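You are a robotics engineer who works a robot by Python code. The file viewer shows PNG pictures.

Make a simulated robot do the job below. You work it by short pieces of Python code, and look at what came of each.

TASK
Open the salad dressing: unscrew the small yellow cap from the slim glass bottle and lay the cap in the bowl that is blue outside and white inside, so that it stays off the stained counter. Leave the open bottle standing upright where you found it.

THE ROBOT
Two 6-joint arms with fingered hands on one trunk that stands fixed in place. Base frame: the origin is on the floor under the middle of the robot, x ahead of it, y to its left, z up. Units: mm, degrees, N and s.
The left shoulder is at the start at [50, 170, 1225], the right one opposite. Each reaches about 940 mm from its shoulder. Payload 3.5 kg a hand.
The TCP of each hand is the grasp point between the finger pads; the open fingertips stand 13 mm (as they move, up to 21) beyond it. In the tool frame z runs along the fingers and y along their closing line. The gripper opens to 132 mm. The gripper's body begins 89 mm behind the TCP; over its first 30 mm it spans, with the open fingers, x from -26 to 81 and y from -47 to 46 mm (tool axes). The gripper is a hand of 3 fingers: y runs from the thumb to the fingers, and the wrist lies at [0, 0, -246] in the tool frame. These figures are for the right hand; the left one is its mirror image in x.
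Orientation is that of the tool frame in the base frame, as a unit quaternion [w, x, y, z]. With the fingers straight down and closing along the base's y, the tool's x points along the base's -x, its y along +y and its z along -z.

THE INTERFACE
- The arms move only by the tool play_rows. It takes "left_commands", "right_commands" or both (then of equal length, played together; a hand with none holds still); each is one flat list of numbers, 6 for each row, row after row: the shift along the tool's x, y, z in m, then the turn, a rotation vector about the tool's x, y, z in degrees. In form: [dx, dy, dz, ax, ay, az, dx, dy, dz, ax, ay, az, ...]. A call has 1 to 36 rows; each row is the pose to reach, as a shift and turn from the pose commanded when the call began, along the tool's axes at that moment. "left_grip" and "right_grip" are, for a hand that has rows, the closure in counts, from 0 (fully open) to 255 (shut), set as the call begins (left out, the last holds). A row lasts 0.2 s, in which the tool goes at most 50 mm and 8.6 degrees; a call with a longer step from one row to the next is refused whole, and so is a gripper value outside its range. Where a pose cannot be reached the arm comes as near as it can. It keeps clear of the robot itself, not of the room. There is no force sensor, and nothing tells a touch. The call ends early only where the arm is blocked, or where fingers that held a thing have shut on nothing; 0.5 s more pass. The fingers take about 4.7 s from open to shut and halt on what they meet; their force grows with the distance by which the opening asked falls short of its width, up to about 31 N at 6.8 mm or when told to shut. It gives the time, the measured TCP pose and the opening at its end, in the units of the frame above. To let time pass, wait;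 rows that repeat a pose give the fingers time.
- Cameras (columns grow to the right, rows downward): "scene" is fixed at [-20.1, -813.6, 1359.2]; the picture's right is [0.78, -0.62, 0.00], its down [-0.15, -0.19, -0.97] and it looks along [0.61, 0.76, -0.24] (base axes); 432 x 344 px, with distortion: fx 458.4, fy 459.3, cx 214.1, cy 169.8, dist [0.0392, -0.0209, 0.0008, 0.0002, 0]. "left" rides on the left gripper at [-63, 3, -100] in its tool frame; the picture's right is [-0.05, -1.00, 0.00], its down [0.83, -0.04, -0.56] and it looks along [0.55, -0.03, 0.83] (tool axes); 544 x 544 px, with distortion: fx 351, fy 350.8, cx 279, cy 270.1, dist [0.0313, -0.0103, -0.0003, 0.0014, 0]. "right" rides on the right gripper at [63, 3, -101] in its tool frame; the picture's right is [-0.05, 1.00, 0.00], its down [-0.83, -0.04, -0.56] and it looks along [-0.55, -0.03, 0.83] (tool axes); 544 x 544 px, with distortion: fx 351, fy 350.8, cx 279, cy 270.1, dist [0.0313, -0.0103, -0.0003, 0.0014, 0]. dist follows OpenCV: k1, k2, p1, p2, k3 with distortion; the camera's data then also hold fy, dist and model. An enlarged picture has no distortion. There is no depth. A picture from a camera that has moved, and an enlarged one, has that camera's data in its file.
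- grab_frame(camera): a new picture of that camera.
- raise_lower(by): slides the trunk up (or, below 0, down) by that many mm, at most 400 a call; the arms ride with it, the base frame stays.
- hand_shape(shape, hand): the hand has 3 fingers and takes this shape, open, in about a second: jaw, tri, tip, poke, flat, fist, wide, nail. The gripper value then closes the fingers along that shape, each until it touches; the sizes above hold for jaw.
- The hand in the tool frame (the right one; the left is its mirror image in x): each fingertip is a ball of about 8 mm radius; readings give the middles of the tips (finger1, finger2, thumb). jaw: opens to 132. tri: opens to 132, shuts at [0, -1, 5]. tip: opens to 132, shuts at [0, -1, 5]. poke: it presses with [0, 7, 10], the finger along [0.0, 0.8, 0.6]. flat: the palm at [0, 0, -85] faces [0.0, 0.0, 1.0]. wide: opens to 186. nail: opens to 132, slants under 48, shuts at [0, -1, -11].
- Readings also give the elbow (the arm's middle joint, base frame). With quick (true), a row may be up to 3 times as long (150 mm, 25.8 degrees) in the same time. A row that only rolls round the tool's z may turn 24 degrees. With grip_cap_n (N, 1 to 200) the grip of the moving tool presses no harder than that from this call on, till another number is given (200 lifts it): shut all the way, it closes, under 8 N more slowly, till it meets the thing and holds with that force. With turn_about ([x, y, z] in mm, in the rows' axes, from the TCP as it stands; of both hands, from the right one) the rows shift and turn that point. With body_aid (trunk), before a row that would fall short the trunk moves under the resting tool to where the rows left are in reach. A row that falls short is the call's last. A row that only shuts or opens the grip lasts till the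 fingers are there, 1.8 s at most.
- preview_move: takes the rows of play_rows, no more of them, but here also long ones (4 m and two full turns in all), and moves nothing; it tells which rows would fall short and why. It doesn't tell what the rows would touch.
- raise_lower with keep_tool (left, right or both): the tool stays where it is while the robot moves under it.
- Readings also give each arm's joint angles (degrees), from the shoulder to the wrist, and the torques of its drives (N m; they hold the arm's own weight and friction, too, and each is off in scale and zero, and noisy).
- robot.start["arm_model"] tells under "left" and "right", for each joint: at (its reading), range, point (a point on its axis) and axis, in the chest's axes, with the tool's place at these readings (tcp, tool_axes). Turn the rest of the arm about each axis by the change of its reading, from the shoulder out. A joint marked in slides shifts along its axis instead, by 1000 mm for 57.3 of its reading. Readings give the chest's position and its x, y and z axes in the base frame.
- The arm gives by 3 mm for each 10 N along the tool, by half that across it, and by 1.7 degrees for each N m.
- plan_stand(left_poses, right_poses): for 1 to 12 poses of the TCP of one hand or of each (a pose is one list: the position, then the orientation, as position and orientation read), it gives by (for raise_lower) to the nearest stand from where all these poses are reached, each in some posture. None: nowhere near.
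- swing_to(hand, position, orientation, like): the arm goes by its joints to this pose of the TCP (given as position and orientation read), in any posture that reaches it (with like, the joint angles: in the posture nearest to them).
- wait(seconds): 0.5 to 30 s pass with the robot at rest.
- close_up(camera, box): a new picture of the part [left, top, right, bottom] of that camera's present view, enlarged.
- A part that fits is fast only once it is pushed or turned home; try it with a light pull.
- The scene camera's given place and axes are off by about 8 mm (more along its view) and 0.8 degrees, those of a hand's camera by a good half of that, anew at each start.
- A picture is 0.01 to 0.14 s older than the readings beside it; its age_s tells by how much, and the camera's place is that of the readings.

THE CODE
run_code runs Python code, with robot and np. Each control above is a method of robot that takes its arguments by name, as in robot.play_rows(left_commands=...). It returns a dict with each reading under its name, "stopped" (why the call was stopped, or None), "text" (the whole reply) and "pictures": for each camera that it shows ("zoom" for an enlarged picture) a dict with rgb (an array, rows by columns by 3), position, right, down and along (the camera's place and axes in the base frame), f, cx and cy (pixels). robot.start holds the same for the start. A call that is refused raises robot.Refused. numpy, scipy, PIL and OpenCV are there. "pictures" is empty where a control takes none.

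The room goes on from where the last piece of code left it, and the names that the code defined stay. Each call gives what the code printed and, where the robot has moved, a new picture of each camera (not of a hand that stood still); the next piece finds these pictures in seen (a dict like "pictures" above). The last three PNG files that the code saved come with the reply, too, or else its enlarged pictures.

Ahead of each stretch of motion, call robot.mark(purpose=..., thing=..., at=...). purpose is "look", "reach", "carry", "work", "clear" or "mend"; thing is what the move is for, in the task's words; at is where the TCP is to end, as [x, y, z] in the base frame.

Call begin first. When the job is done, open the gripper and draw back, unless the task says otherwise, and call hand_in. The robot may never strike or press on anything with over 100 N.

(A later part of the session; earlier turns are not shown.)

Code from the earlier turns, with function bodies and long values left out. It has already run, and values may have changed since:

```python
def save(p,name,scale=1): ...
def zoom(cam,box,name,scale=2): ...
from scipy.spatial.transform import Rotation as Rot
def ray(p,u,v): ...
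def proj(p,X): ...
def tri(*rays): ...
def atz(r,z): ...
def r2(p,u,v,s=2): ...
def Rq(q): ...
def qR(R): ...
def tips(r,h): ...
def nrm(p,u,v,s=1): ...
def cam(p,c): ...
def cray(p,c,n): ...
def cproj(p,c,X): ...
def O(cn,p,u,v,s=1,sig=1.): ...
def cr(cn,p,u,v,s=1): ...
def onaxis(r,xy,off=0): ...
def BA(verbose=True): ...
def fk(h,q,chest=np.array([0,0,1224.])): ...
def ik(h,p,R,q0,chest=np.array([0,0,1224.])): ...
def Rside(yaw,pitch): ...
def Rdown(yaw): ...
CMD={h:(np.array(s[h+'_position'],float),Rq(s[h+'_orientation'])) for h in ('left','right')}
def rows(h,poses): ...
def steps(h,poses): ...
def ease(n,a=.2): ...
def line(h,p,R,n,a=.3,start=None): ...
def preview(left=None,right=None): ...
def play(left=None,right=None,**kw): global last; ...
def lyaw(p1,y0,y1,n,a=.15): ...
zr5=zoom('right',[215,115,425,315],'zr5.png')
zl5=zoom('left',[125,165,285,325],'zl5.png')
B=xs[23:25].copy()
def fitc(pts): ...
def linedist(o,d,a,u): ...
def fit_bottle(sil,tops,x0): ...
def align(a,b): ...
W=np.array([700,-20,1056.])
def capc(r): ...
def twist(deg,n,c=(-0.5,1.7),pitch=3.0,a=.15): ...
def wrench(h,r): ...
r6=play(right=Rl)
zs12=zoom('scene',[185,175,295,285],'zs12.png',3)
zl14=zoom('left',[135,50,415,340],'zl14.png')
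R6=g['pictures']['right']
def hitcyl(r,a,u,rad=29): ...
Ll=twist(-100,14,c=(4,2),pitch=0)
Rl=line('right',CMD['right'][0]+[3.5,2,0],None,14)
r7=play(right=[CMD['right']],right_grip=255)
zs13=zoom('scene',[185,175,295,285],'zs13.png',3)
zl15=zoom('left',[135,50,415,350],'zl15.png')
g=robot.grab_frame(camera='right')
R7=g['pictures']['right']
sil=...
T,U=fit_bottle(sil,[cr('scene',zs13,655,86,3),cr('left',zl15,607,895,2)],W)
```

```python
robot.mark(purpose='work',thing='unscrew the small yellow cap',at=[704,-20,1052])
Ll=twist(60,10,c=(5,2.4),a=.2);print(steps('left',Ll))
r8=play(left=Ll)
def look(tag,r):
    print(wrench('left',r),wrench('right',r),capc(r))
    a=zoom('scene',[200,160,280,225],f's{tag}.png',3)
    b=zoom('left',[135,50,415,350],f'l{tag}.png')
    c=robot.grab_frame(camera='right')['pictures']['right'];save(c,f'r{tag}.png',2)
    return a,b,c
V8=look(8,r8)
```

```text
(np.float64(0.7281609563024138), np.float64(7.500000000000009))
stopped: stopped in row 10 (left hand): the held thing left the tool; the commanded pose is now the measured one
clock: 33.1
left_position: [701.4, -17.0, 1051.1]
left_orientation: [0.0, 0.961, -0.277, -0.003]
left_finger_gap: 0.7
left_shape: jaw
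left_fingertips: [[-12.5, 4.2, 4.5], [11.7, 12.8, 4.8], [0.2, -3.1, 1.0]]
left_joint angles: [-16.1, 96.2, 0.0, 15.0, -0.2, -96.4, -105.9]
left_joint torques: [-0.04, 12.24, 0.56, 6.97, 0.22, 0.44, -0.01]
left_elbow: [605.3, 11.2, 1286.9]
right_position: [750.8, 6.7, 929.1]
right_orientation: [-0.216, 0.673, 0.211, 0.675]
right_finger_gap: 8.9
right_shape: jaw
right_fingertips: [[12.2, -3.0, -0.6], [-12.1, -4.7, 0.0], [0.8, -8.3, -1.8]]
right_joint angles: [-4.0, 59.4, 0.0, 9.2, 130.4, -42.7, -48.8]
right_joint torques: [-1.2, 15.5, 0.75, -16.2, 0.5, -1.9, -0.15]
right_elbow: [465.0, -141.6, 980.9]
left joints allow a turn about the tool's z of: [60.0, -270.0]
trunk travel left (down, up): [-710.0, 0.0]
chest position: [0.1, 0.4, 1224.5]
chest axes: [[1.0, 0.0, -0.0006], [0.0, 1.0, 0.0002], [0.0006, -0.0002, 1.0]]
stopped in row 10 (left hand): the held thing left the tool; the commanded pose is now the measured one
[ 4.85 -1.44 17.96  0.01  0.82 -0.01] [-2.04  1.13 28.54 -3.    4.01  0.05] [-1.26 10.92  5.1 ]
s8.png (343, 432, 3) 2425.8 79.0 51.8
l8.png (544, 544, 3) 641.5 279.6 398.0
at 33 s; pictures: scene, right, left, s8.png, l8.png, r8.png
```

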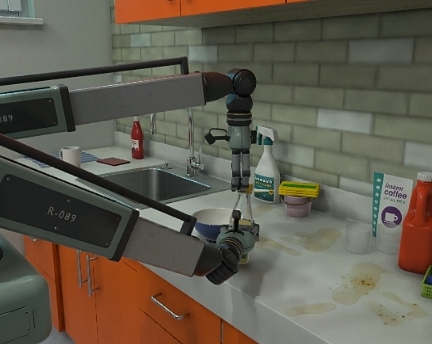

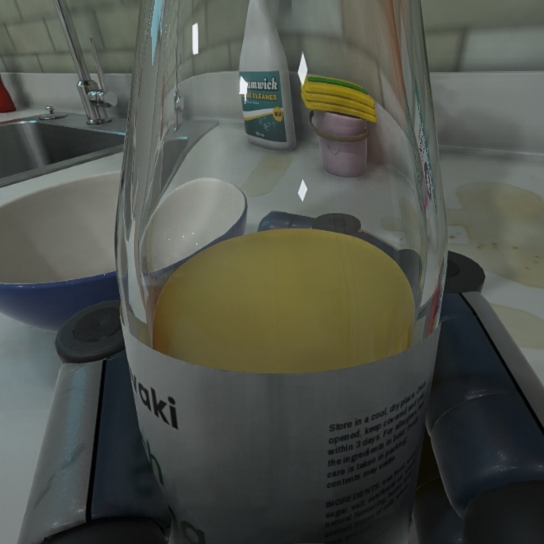

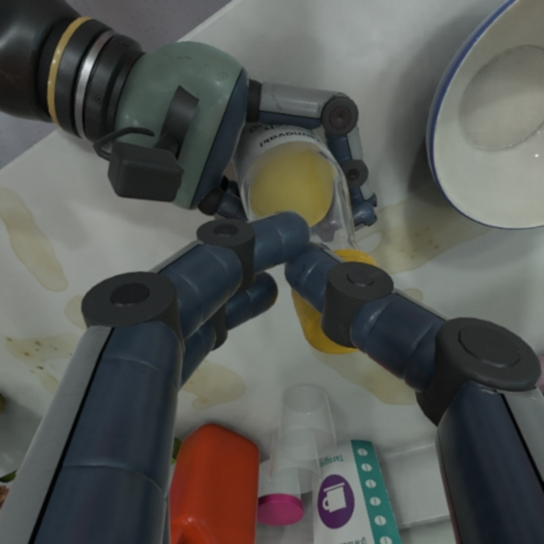

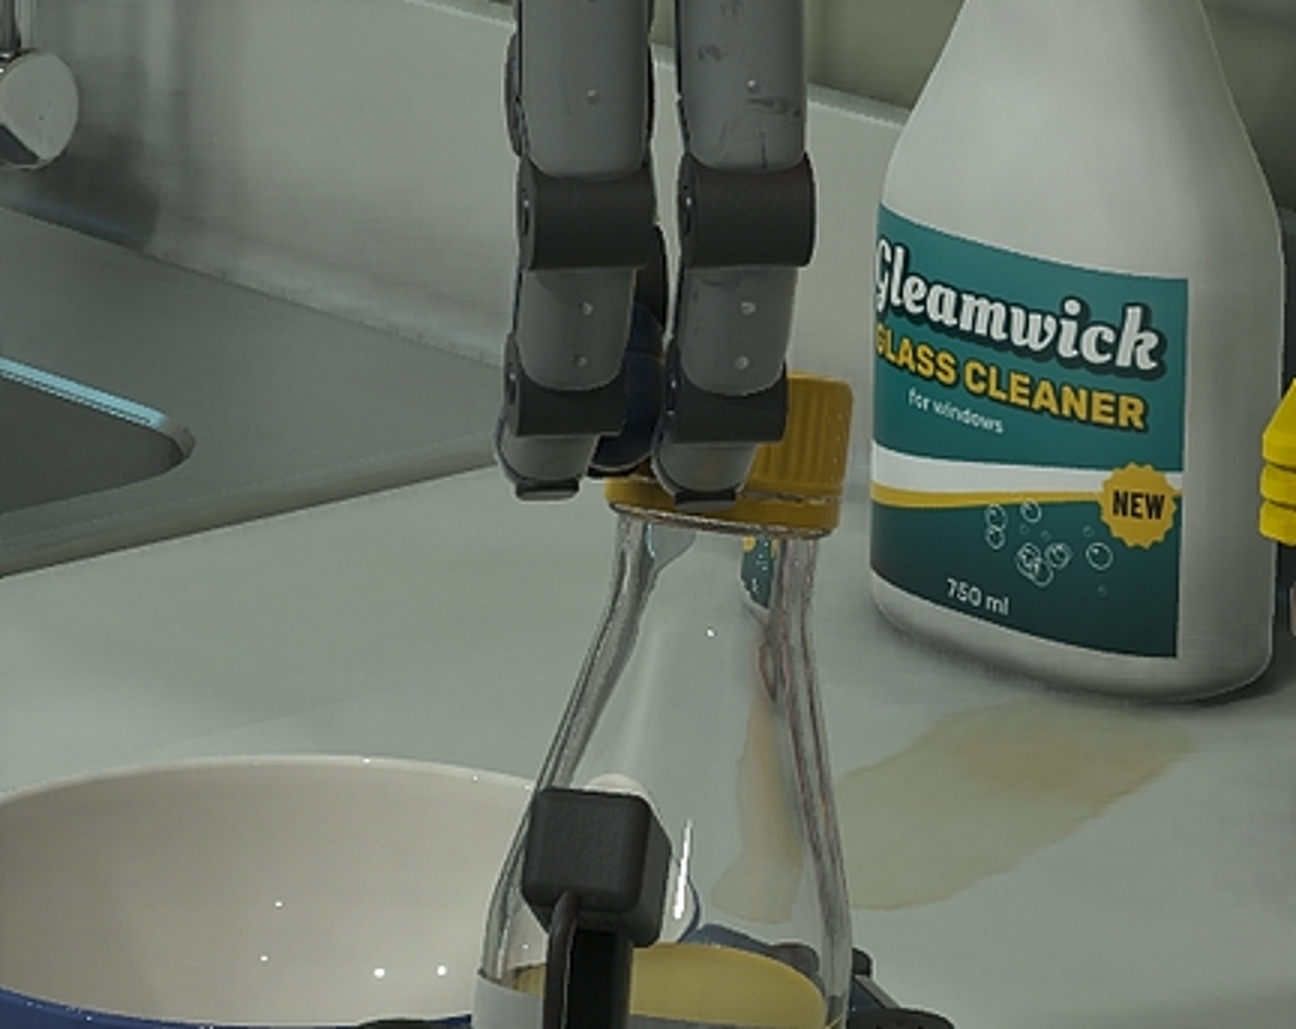

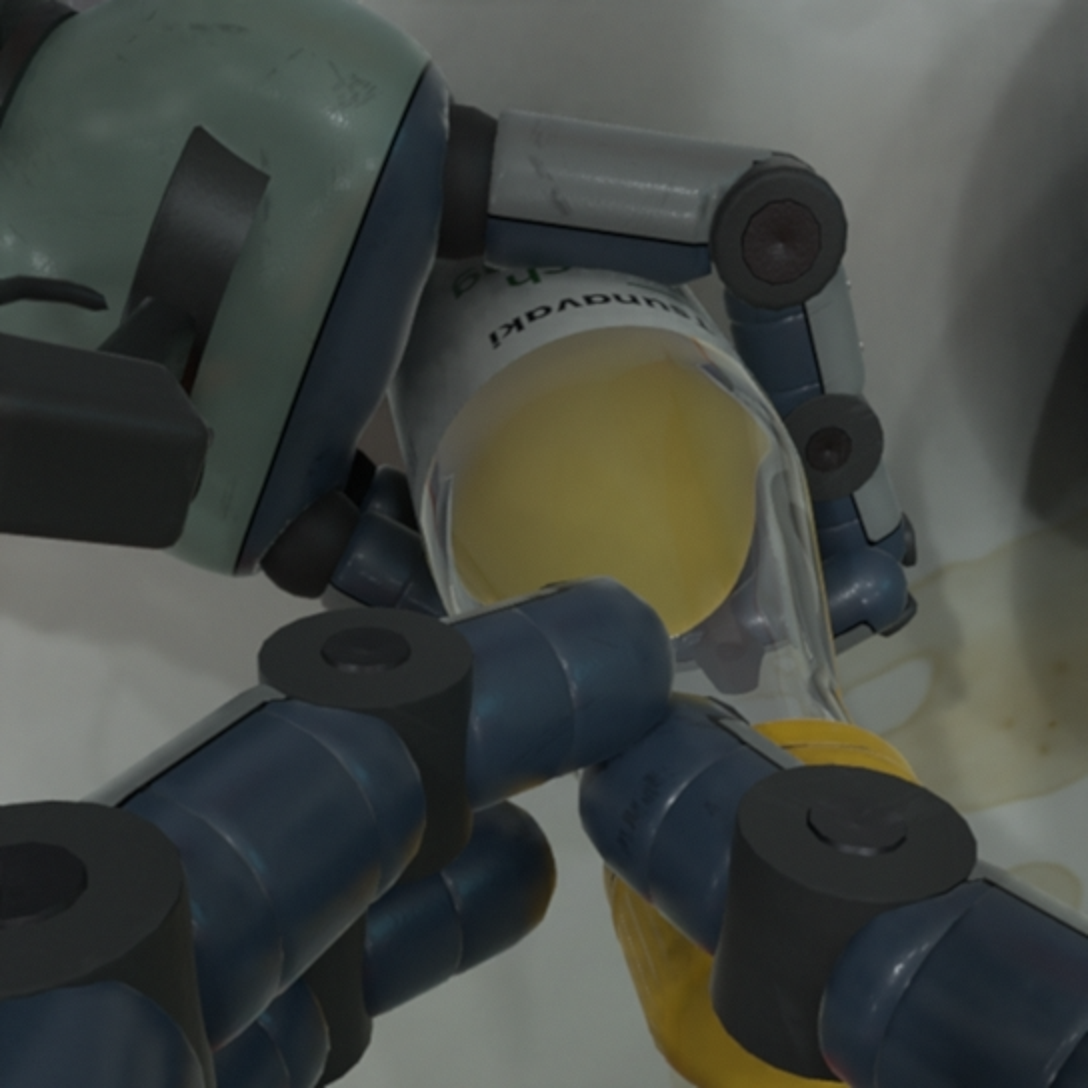

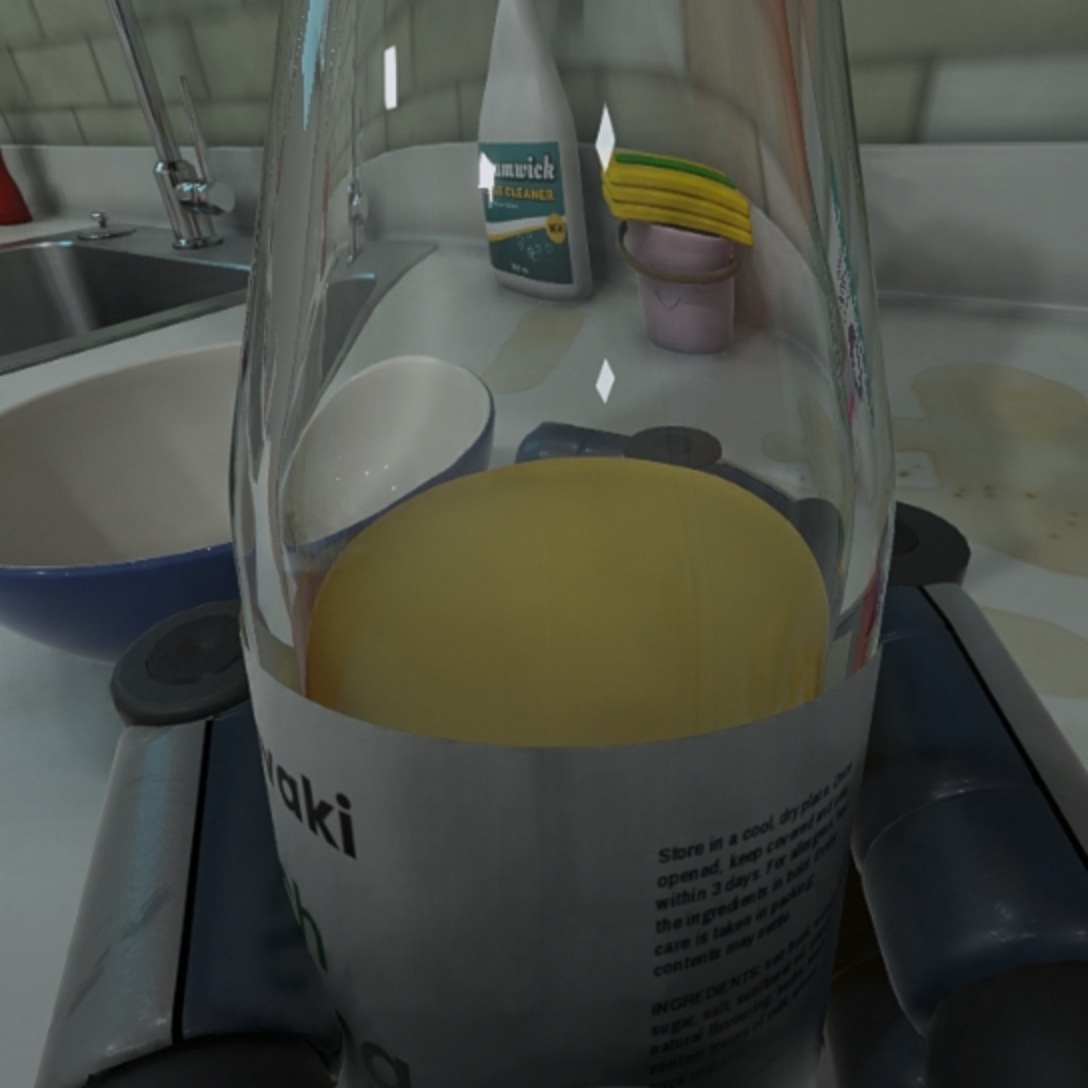

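```python
CMD['right']=(np.array(r8['right_position'],float),Rq(r8['right_orientation']))
p0,R0=CMD['left'];R1=Rdown(-272);rv=Rot.from_matrix(R0.T@R1).as_rotvec()
away=R0@np.array([-4,4,0.])
p1=np.array([712,-14,1090.])
N=11
ez=np.concatenate([ease(5,.35),np.ones(N-5)]);er=np.concatenate([[0,0],ease(N-2,.15)])
Ll=[]
for i in range(N):
    xy=(p0+away*min(1,(i+1)/1.5))*(1-er[i])+p1*er[i]
    Ll.append((np.array([xy[0],xy[1],p0[2]+(p1[2]-p0[2])*ez[i]]),R0@Rot.from_rotvec(rv*er[i]).as_matrix()))
print(steps('left',Ll))
robot.mark(purpose='mend',thing='small yellow cap: take a three-finger grip',at=[712,-14,1090])
r=play(left=Ll)
r9=robot.hand_shape(shape='tri',hand='left');print(r9['text'])
V9=look(9,r9)
```

```text
(np.float64(11.996403600981274), np.float64(7.82255569031662))
stopped: None
clock: 36.0
left_position: [711.1, -13.7, 1090.4]
left_orientation: [0.0, -0.696, 0.718, 0.0]
left_finger_gap: 0.0
left_shape: jaw
left_fingertips: [[-11.7, 5.9, 4.8], [12.1, 6.5, 4.7], [-0.1, -4.5, 1.9]]
left_joint angles: [-15.6, 99.4, 0.0, 15.8, -0.1, -99.3, -166.3]
left_joint torques: [-0.06, 12.45, 0.31, 5.31, 0.1, 0.09, 0.03]
left_elbow: [614.0, 10.4, 1322.7]
right_position: [751.1, 6.8, 928.8]
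right_orientation: [-0.216, 0.672, 0.21, 0.677]
right_finger_gap: 8.3
right_shape: jaw
right_fingertips: [[12.2, -3.0, -0.6], [-12.1, -4.7, 0.0], [0.1, -8.9, -0.9]]
right_joint angles: [-4.0, 59.3, 0.0, 9.3, 130.9, -43.0, -49.2]
right_joint torques: [-0.63, 14.97, 0.91, -14.78, 0.84, -1.47, 0.04]
right_elbow: [463.5, -144.0, 976.7]
left joints allow a turn about the tool's z of: [0.0, -330.0]
trunk travel left (down, up): [-710.0, 0.0]
chest position: [0.1, 0.4, 1224.5]
chest axes: [[1.0, 0.0, -0.0006], [0.0, 1.0, 0.0001], [0.0006, -0.0001, 1.0]]
clock: 36.9
left_position: [711.1, -13.7, 1090.4]
left_orientation: [0.001, -0.696, 0.718, -0.001]
left_finger_gap: 124.8
left_shape: tri
left_fingertips: [[-11.9, 67.7, 8.4], [12.0, 66.6, 7.7], [0.0, -71.4, 6.4]]
left_joint angles: [-15.6, 99.4, 0.0, 15.8, -0.1, -99.3, -166.2]
left_joint torques: [-0.03, 12.82, 0.37, 5.67, 0.07, 0.04, 0.04]
left_elbow: [614.0, 10.4, 1322.7]
right_position: [751.1, 6.8, 928.8]
right_orientation: [-0.216, 0.672, 0.21, 0.677]
right_finger_gap: 8.3
right_shape: jaw
right_fingertips: [[12.2, -3.0, -0.6], [-12.1, -4.7, 0.0], [0.1, -8.9, -0.9]]
right_joint angles: [-4.0, 59.3, 0.0, 9.3, 130.9, -43.0, -49.2]
right_joint torques: [-0.62, 15.2, 0.87, -14.65, 0.85, -1.46, 0.05]
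right_elbow: [463.5, -144.0, 976.7]
trunk travel left (down, up): [-710.0, 0.0]
chest position: [0.1, 0.4, 1224.5]
chest axes: [[1.0, 0.0, -0.0006], [0.0, 1.0, 0.0001], [0.0006, -0.0001, 1.0]]
[ 2.47 -0.8  19.05  0.11  0.6   0.04] [-0.75  1.1  27.57 -2.77  4.05 -0.29] [-3.09 -1.1  61.36]
s9.png (343, 432, 3) 2425.8 79.0 51.8
l9.png (544, 544, 3) 641.5 279.6 398.0
at 37 s; pictures: scene, right, left, s9.png, l9.png, r9.png
```

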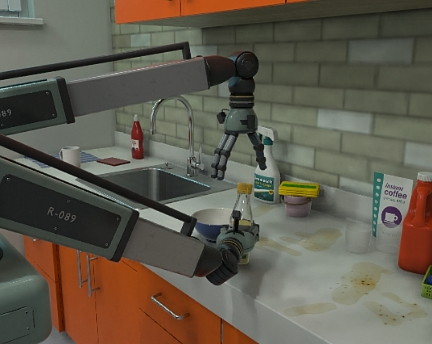

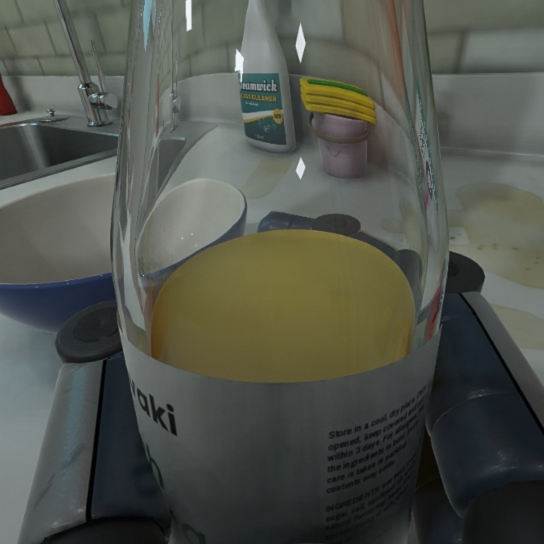

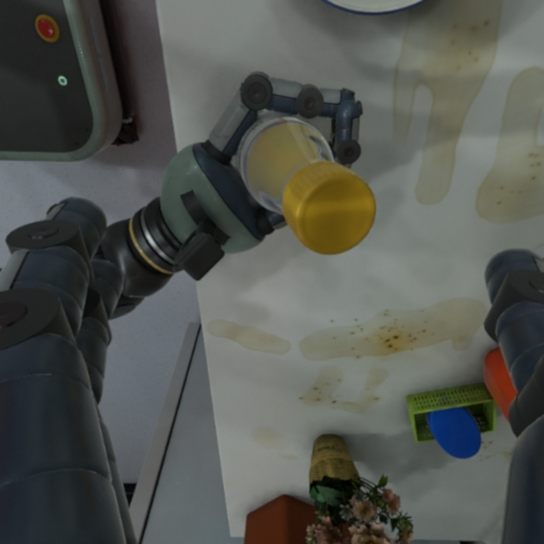

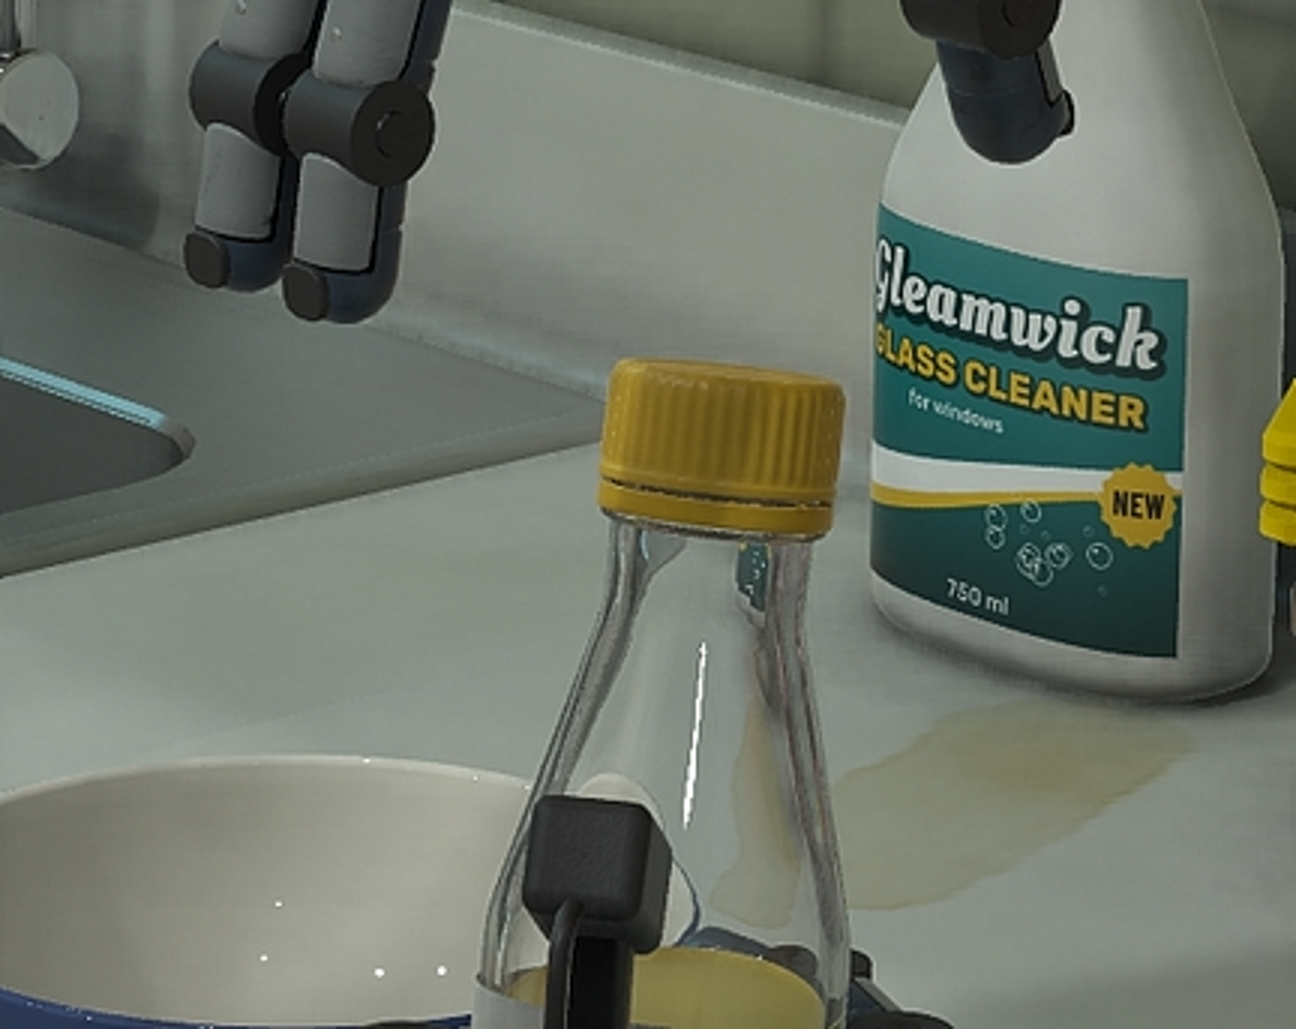

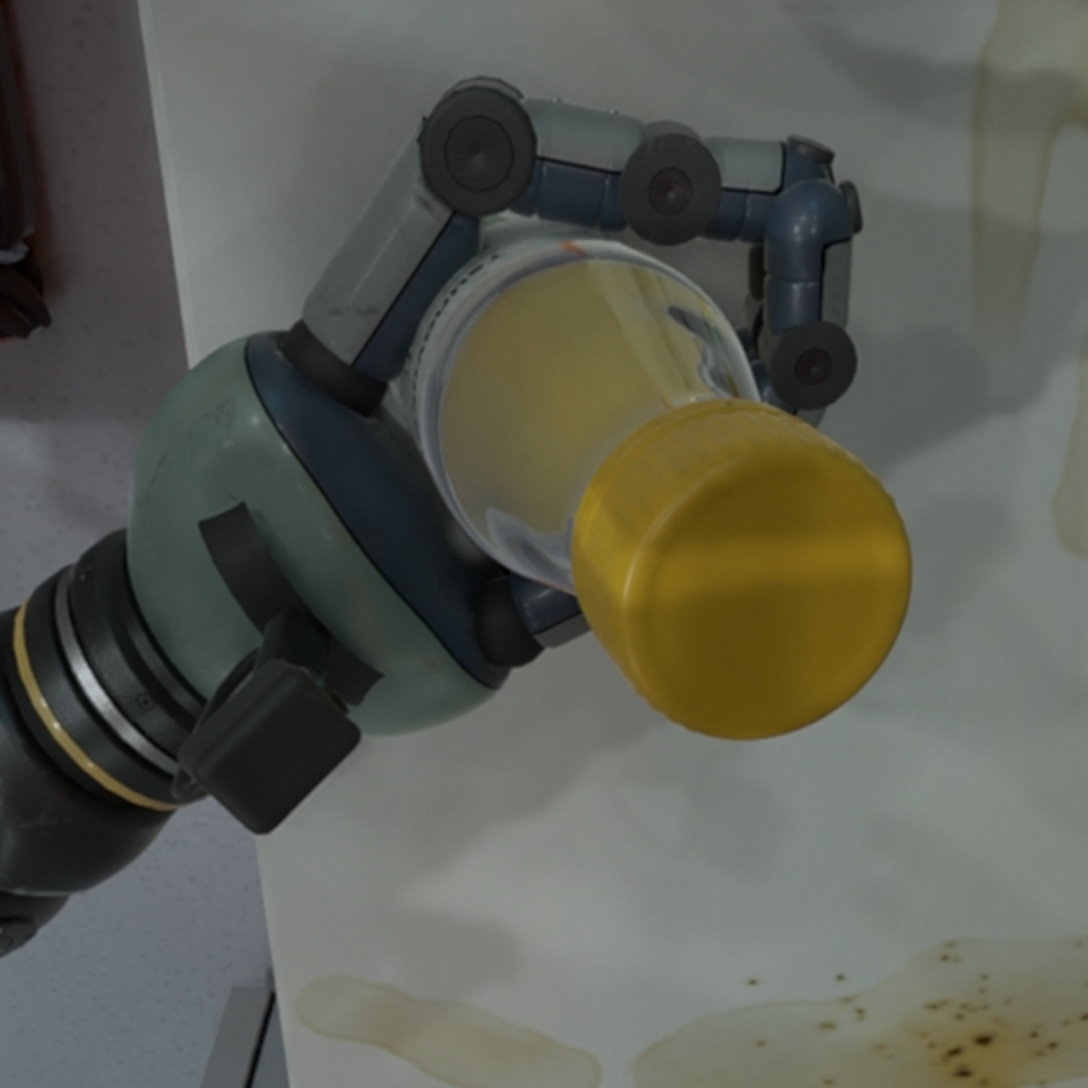

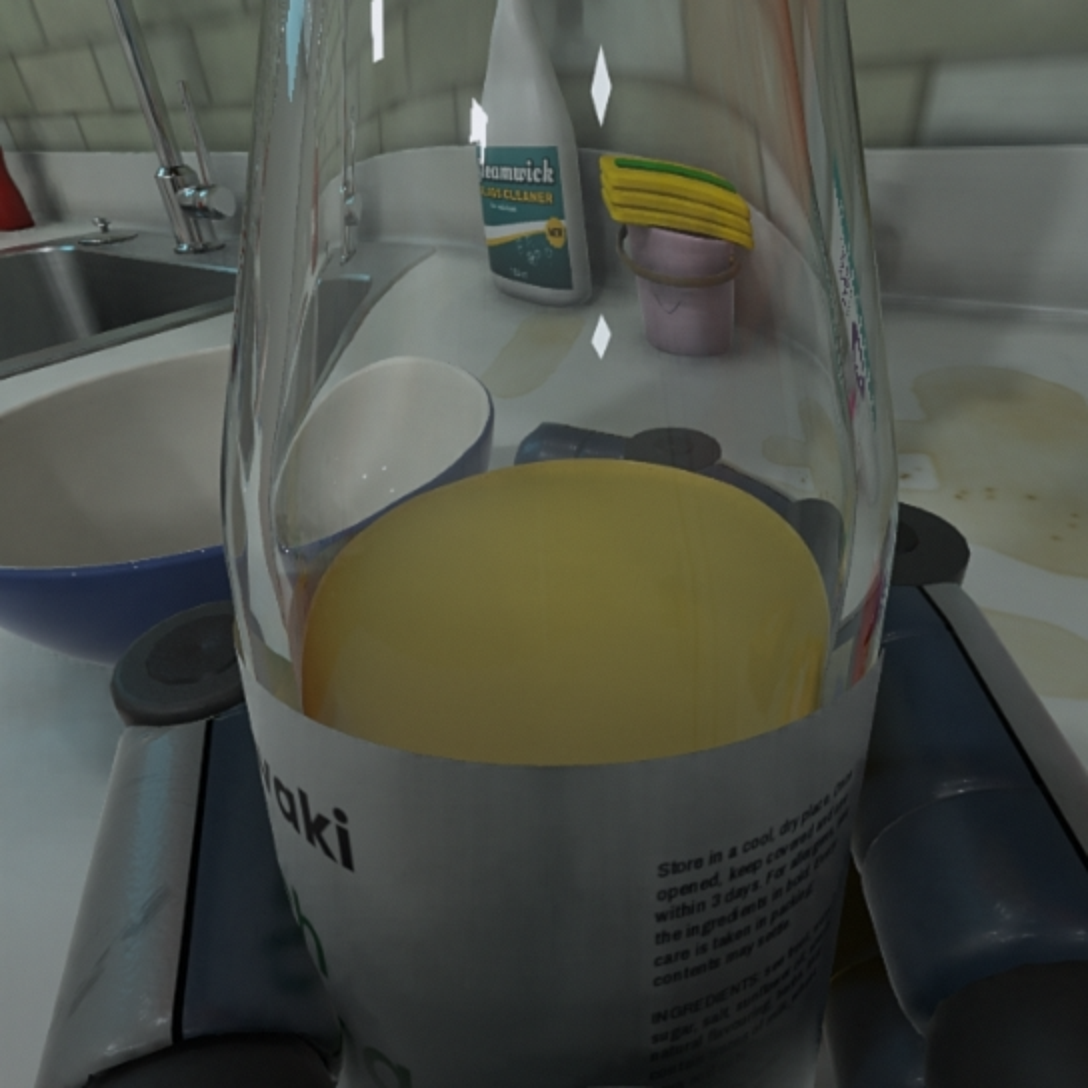

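```python
zs14=zoom('scene',[185,175,295,285],'zs14.png',3)
a,b,c=V9
sil=[cr('right',c,u,v,2) for u,v in [(240,672),(280,870),(884,650),(858,800)]]+[cr('scene',a,u,v,3) for u,v in [(476,985),(849,1010)]]
T,U=fit_bottle(sil,[cr('scene',a,730,373,3),cr('left',b,768,592,2)],W)
for h in ('left','right'):
    Rm=Rq(r9[h+'_orientation']);pm=np.array(r9[h+'_position']);print(h,Rm.T@(T-pm),Rm.T@U)
print('i now',hitcyl(cr('right',c,347,842,2),T,U))
print('tilt',np.degrees(np.arccos(U[2])),'base',T-194.5*U,'lowest',(T-194.5*U)[2]-26*np.sqrt(1-U[2]**2))
```

```text
zs14.png (343, 432, 3) 1436.2 134.8 -16.2
top [ 728.44  -10.81 1050.27] lean deg [12.03  6.04] r 29.09198133443344 res 1.691679219348797
left [ -3.43 -17.12  40.18] [-0.11 -0.2  -0.97]
right [121.74   0.67 -27.54] [0.97 0.03 0.24]
i now (np.float64(185.11258403480144), np.float64(-107.66723691505823))
tilt 13.224745839073016 base [688.67 -30.76 860.93] lowest 854.9823239523616
at 37 s; pictures: zs14.png
```

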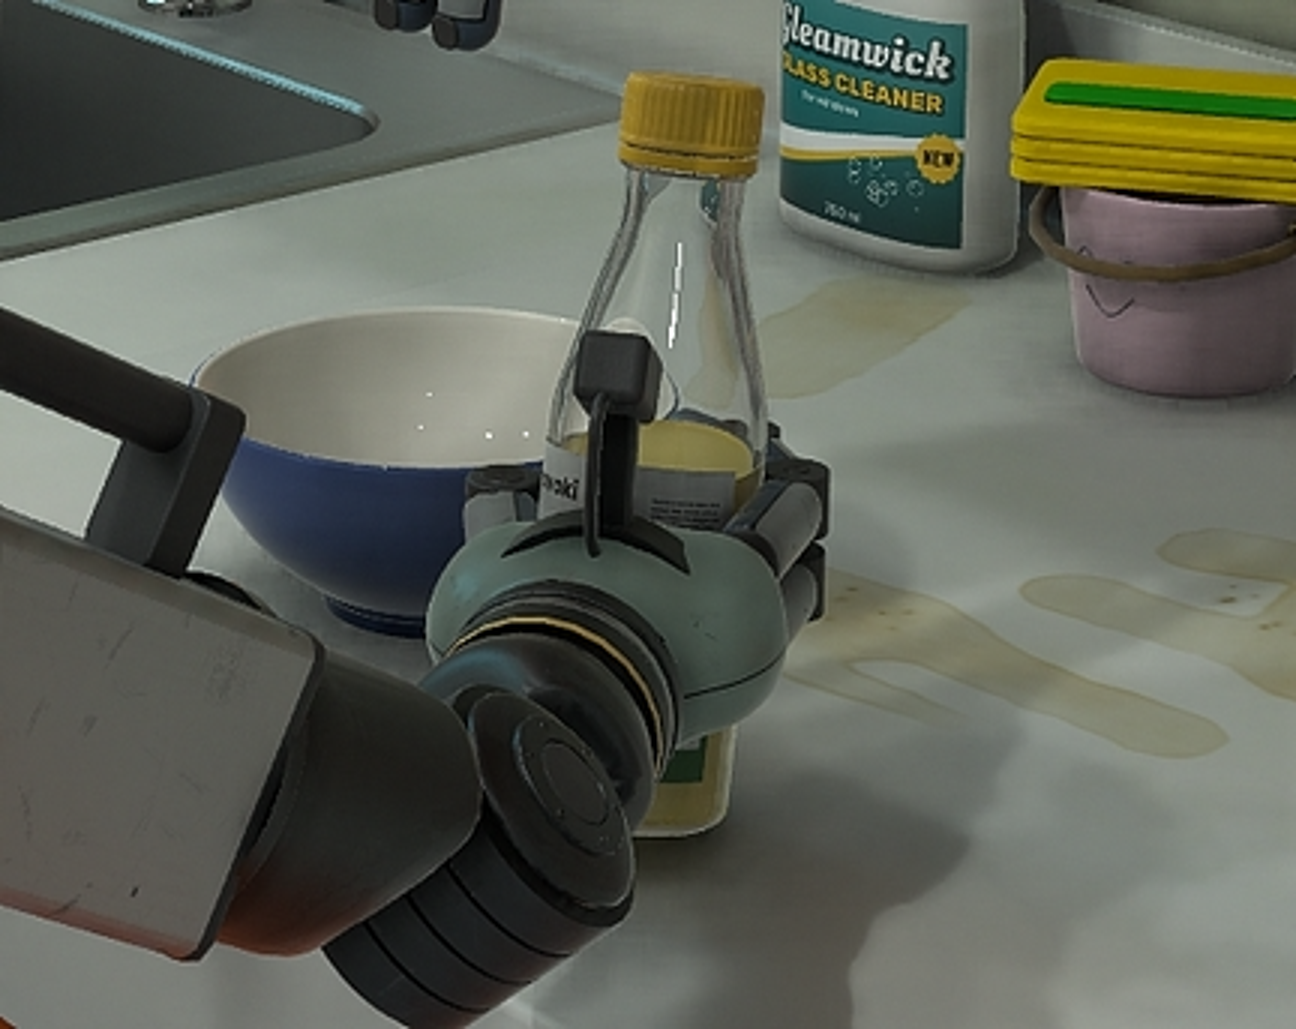

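```python
p0,R0=CMD['right']
th=np.arccos(U[2]);hd=np.array([*U[:2],0])/np.linalg.norm(U[:2]);ax=np.cross([0,0,1.],hd)
base=T-194.5*U;edge=base+26*(hd*np.cos(th)-np.array([0,0,1])*np.sin(th));g0=T-125.2*U
drop=edge[2]-851.8+3.5
Rl=[(p0-[0,0,drop*t],R0) for t in (.3,.7,1.)]
for t in ease(8,.3):
    g=edge+Rot.from_rotvec(-ax*th*t).apply(g0-edge)-hd*1.5*t
    Rl.append((p0+g-g0-[0,0,drop],R0))
print([p for p,_ in Rl])
Ll=line('left',[689,-29,1082],None,len(Rl))
robot.mark(purpose='mend',thing='slim glass bottle: stand it upright on the counter for the twist',at=[float(v) for v in Rl[-1][0]])
r10=play(left=Ll,right=Rl,left_grip=135)
V10=look(10,r10)
```

```text
[array([750.8,   6.7, 927.1]), array([750.8 ,   6.7 , 924.42]), array([750.8 ,   6.7 , 922.42]), array([750.19,   6.39, 922.33]), array([748.35,   5.47, 922.05]), array([745.53,   4.06, 921.51]), array([742.63,   2.6 , 920.84]), array([739.76,   1.16, 920.04]), array([737.01,  -0.22, 919.16]), array([735.26,  -1.1 , 918.53]), array([734.67,  -1.39, 918.31])]
stopped: None
clock: 39.5
left_position: [688.1, -27.6, 1084.2]
left_orientation: [0.001, -0.696, 0.718, -0.001]
left_finger_gap: 62.0
left_shape: tri
left_fingertips: [[-12.1, 38.8, 4.6], [12.4, 38.9, 5.6], [0.1, -41.1, 3.8]]
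left_joint angles: [-17.2, 99.0, 0.0, 14.7, -0.1, -98.9, -164.6]
left_joint torques: [-0.24, 12.5, 0.48, 5.26, 0.03, 0.02, 0.11]
left_elbow: [593.3, 5.1, 1315.7]
right_position: [735.2, -1.4, 919.4]
right_orientation: [-0.214, 0.672, 0.213, 0.676]
right_finger_gap: 7.8
right_shape: jaw
right_fingertips: [[12.3, -3.9, -0.2], [-12.1, -4.7, 0.0], [0.1, -8.9, -0.9]]
right_joint angles: [-3.1, 57.8, 0.0, 8.8, 130.6, -44.4, -50.1]
right_joint torques: [-0.77, 8.74, 0.81, -13.2, 0.11, -0.37, 0.29]
right_elbow: [451.2, -147.2, 972.7]
left joints allow a turn about the tool's z of: [0.0, -330.0]
right joints allow a turn about the tool's z of: [220.0, -120.0]
trunk travel left (down, up): [-710.0, 0.0]
chest position: [-0.4, 0.4, 1224.5]
chest axes: [[1.0, 0.0, -0.0002], [0.0, 1.0, 0.0002], [0.0002, -0.0002, 1.0]]
[ 2.05 -1.18 19.04  0.24  0.51  0.11] [-3.11  0.71 19.91 -2.48  4.02 -0.24] [ 0.31  0.33 32.43]
s10.png (343, 432, 3) 2425.8 79.0 51.8
l10.png (544, 544, 3) 641.5 279.6 398.0
at 40 s; pictures: scene, right, left, s10.png, l10.png, r10.png
```

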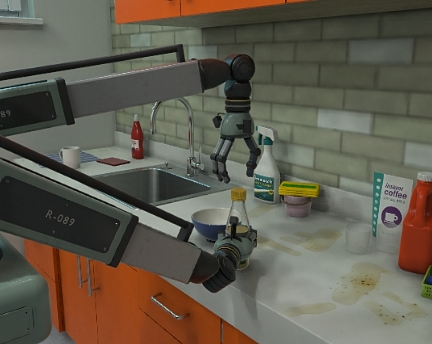

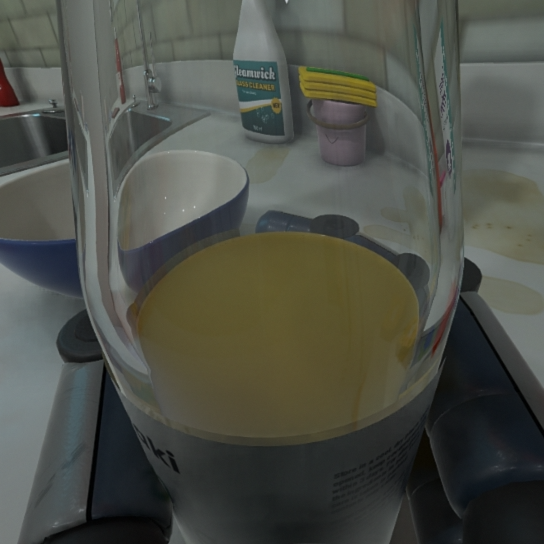

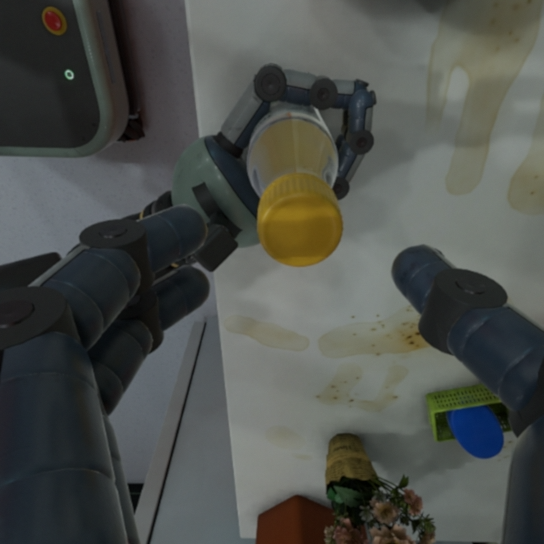

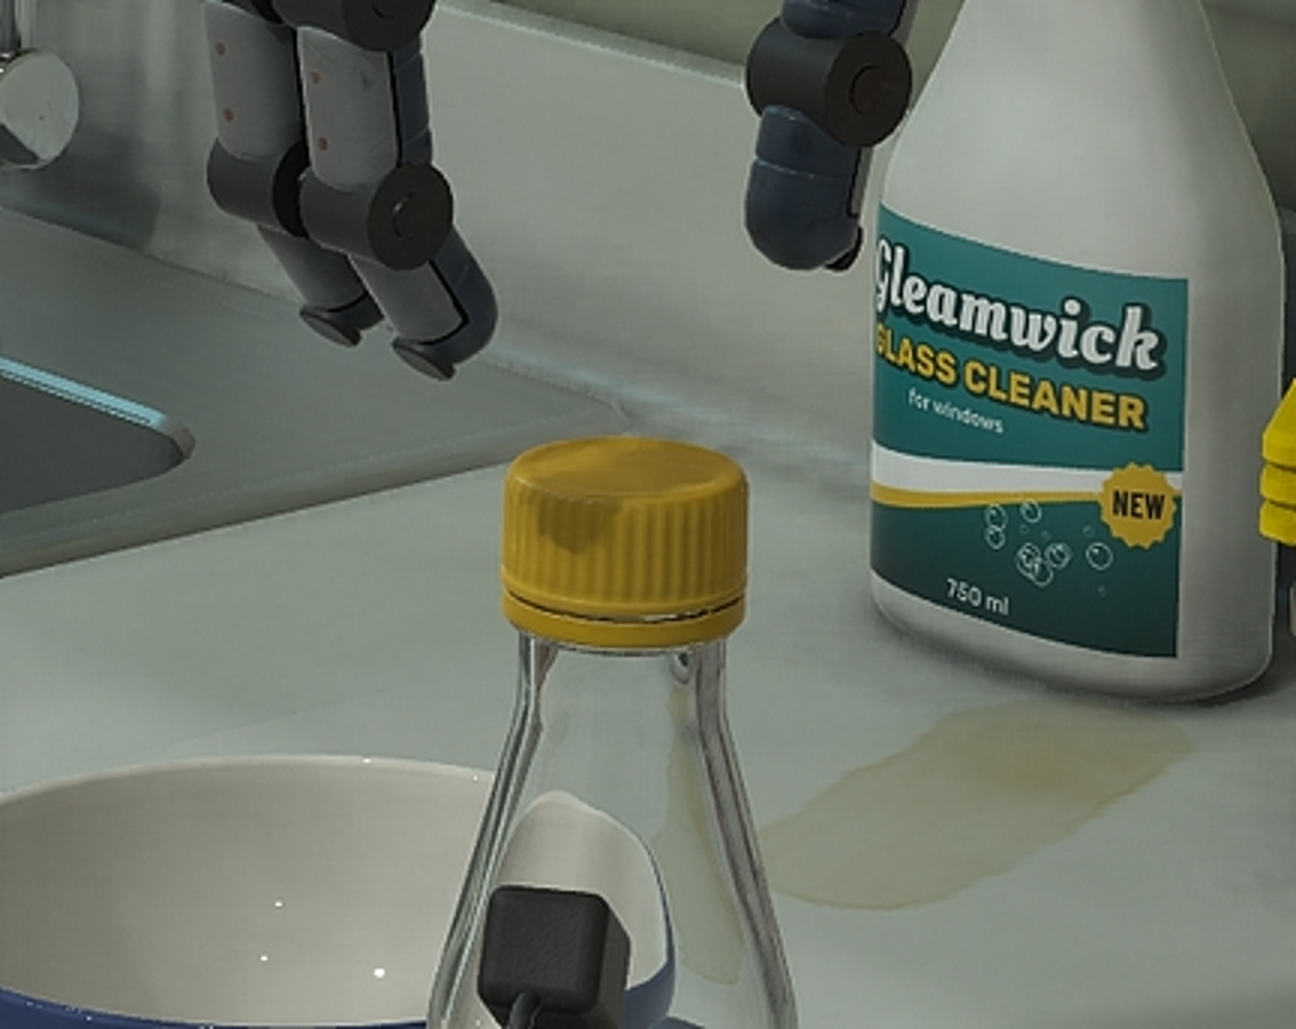

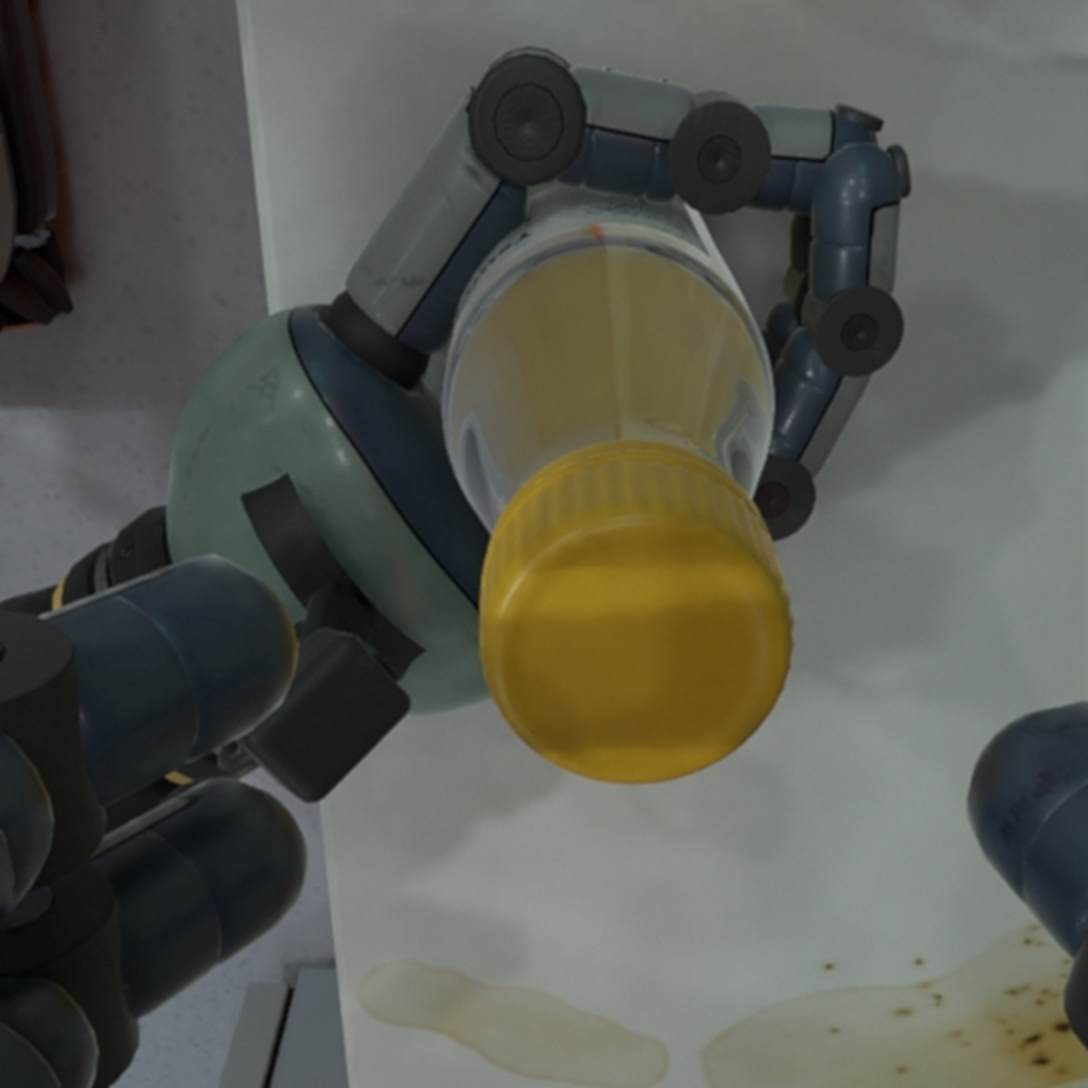

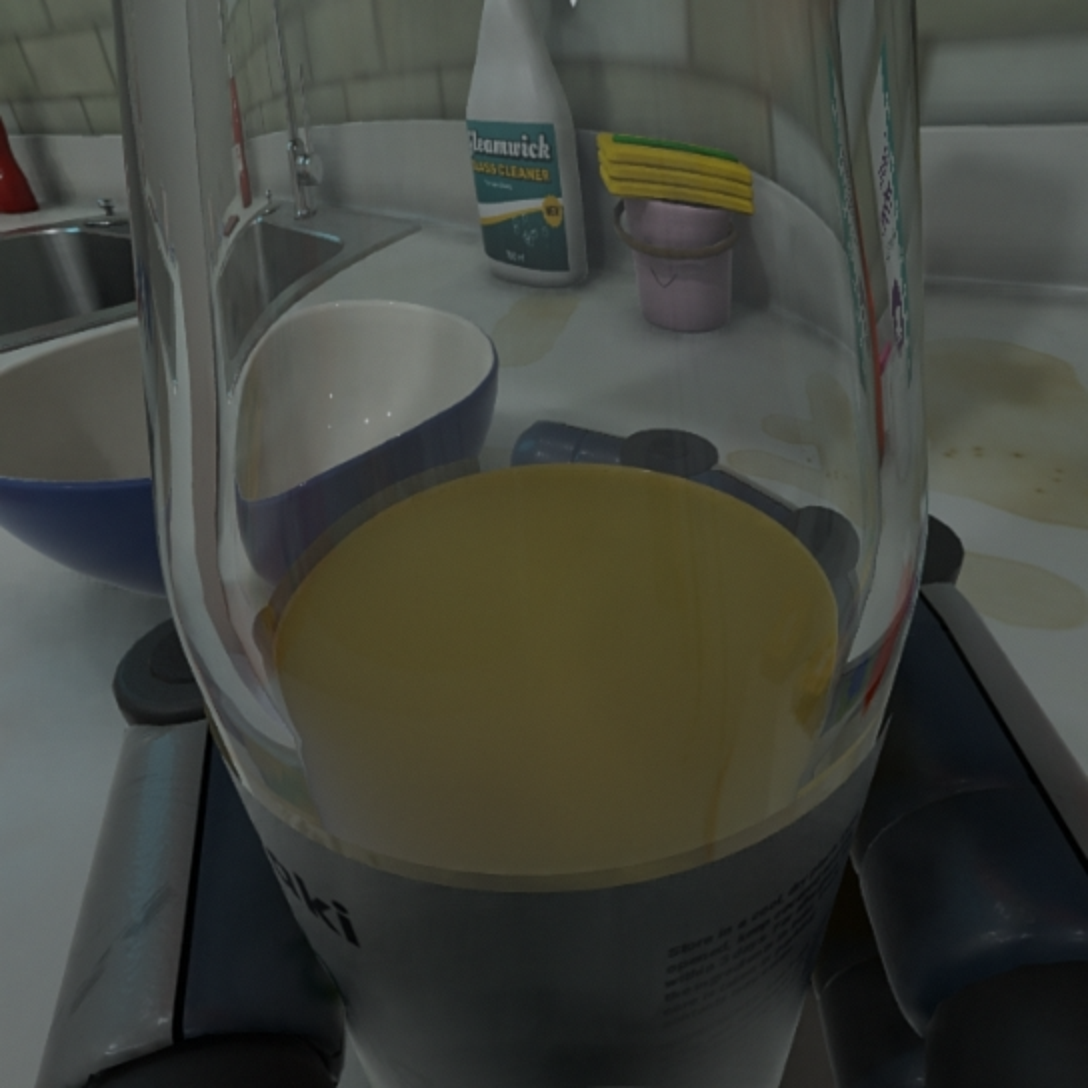

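```python
a,b,c=V10
sil=[cr('right',c,u,v,2) for u,v in [(240,787),(340,990),(886,735),(850,850)]]+[cr('left',b,u,v,2) for u,v in [(700,215),(740,295)]]
T,U=fit_bottle(sil,[cr('scene',a,626,466,3),cr('left',b,637,648,2)],W)
pts=np.array([atz(cr('left',b,u,v,2),T[2]-2.5) for u,v in [(481,645),(503,715),(560,767),(635,783),(720,760),(775,700),(792,640)]])
print(fitc(pts))
for h in ('left','right'):
    Rm=Rq(r10[h+'_orientation']);pm=np.array(r10[h+'_position']);print(h,Rm.T@(T-pm),Rm.T@U)
print('i now',hitcyl(cr('right',c,349,927,2),T,U))
print(CMD['left'][0],r10['left_position'])
```

```text
top [ 688.51  -30.98 1046.6 ] lean deg [0.46 0.09] r 29.106121375185417 res 1.7505209546906428
(array([688.51, -32.02,  18.04]), np.float64(0.19682024781468144))
left [ 3.37 -0.41 37.6 ] [-0.   -0.01 -1.  ]
right [127.52  -2.65 -54.46] [1.   0.   0.01]
i now (np.float64(184.04488130373585), np.float64(-110.62169194127645))
[ 689.  -29. 1082.] [688.1, -27.6, 1084.2]
at 40 s; pictures: none, as the robot has not moved
```

```python
tgt=np.array([690.1,-34.2,1040.5])
robot.mark(purpose='mend',thing='small yellow cap: grip it anew',at=[float(v) for v in tgt])
r=play(left=line('left',tgt-[-.9,.6,.6],None,6),right=line('right',CMD['right'][0]-[0,0,2.5],None,6),left_grip=160)
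print(Rq(r['left_orientation']).T@(np.array([688.5,-31.7,1046.6])-r['left_position']))
r11=play(left=[CMD['left']],left_grip=255)
V11=look(11,r11)
```

```text
stopped: None
clock: 41.2
left_position: [689.7, -34.0, 1040.7]
left_orientation: [0.001, -0.696, 0.718, -0.001]
left_finger_gap: 48.8
left_shape: tri
left_fingertips: [[-12.3, 31.7, 4.6], [12.8, 33.6, 5.1], [-0.2, -33.9, 3.1]]
left_joint angles: [-17.7, 95.3, 0.0, 14.6, -0.1, -95.2, -164.1]
left_joint torques: [-0.1, 11.99, 0.43, 3.01, 0.1, 0.1, 0.06]
left_elbow: [594.0, -4.4, 1276.6]
right_position: [733.8, -1.1, 919.5]
right_orientation: [-0.213, 0.675, 0.215, 0.673]
right_finger_gap: 7.8
right_shape: jaw
right_fingertips: [[12.3, -3.9, -0.2], [-12.1, -4.7, 0.0], [0.1, -8.9, -0.9]]
right_joint angles: [-3.2, 57.8, 0.0, 8.7, 130.2, -44.0, -49.9]
right_joint torques: [-0.85, 7.02, 0.72, -9.54, -0.05, 0.22, 0.28]
right_elbow: [450.2, -146.8, 974.1]
left joints allow a turn about the tool's z of: [0.0, -330.0]
right joints allow a turn about the tool's z of: [220.0, -120.0]
trunk travel left (down, up): [-710.0, 0.0]
chest position: [-0.8, 0.4, 1224.5]
chest axes: [[1.0, 0.0, 0.0002], [0.0, 1.0, 0.0001], [-0.0002, -0.0001, 1.0]]
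[-2.26  1.25 -5.9 ]
stopped: None
clock: 43.0
left_position: [689.1, -34.1, 1039.6]
left_orientation: [0.001, -0.695, 0.719, 0.001]
left_finger_gap: 28.8
left_shape: tri
left_fingertips: [[-12.1, 23.9, 5.3], [12.0, 18.2, 3.3], [0.0, -22.0, 2.2]]
left_joint angles: [-17.7, 95.3, 0.0, 14.6, -0.1, -95.3, -164.1]
left_joint torques: [0.21, 13.18, 0.37, 2.75, -0.05, -0.06, 0.09]
left_elbow: [595.8, -3.1, 1277.8]
right_position: [733.6, -1.0, 919.5]
right_orientation: [-0.212, 0.675, 0.214, 0.674]
right_finger_gap: 7.3
right_shape: jaw
right_fingertips: [[12.3, -3.9, -0.2], [-12.1, -4.7, 0.0], [0.1, -8.9, -0.9]]
right_joint angles: [-3.2, 57.8, 0.0, 8.7, 130.4, -44.0, -50.1]
right_joint torques: [-0.31, 7.33, 0.76, -8.39, 0.14, 0.2, 0.3]
right_elbow: [446.0, -145.9, 976.1]
left joints allow a turn about the tool's z of: [0.0, -330.0]
trunk travel left (down, up): [-710.0, 0.0]
chest position: [-0.7, 0.4, 1224.5]
chest axes: [[1.0, 0.0, 0.0001], [0.0, 1.0, 0.0002], [-0.0001, -0.0002, 1.0]]
[ 0.93 -0.11 19.79  0.08  0.28  0.09] [ 0.01  0.74 15.83 -2.13  3.54 -0.19] [-4.59  1.85 15.29]
s11.png (343, 432, 3) 2425.8 79.0 51.8
l11.png (544, 544, 3) 641.5 279.6 398.0
at 43 s; pictures: scene, right, left, s11.png, l11.png, r11.png
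```

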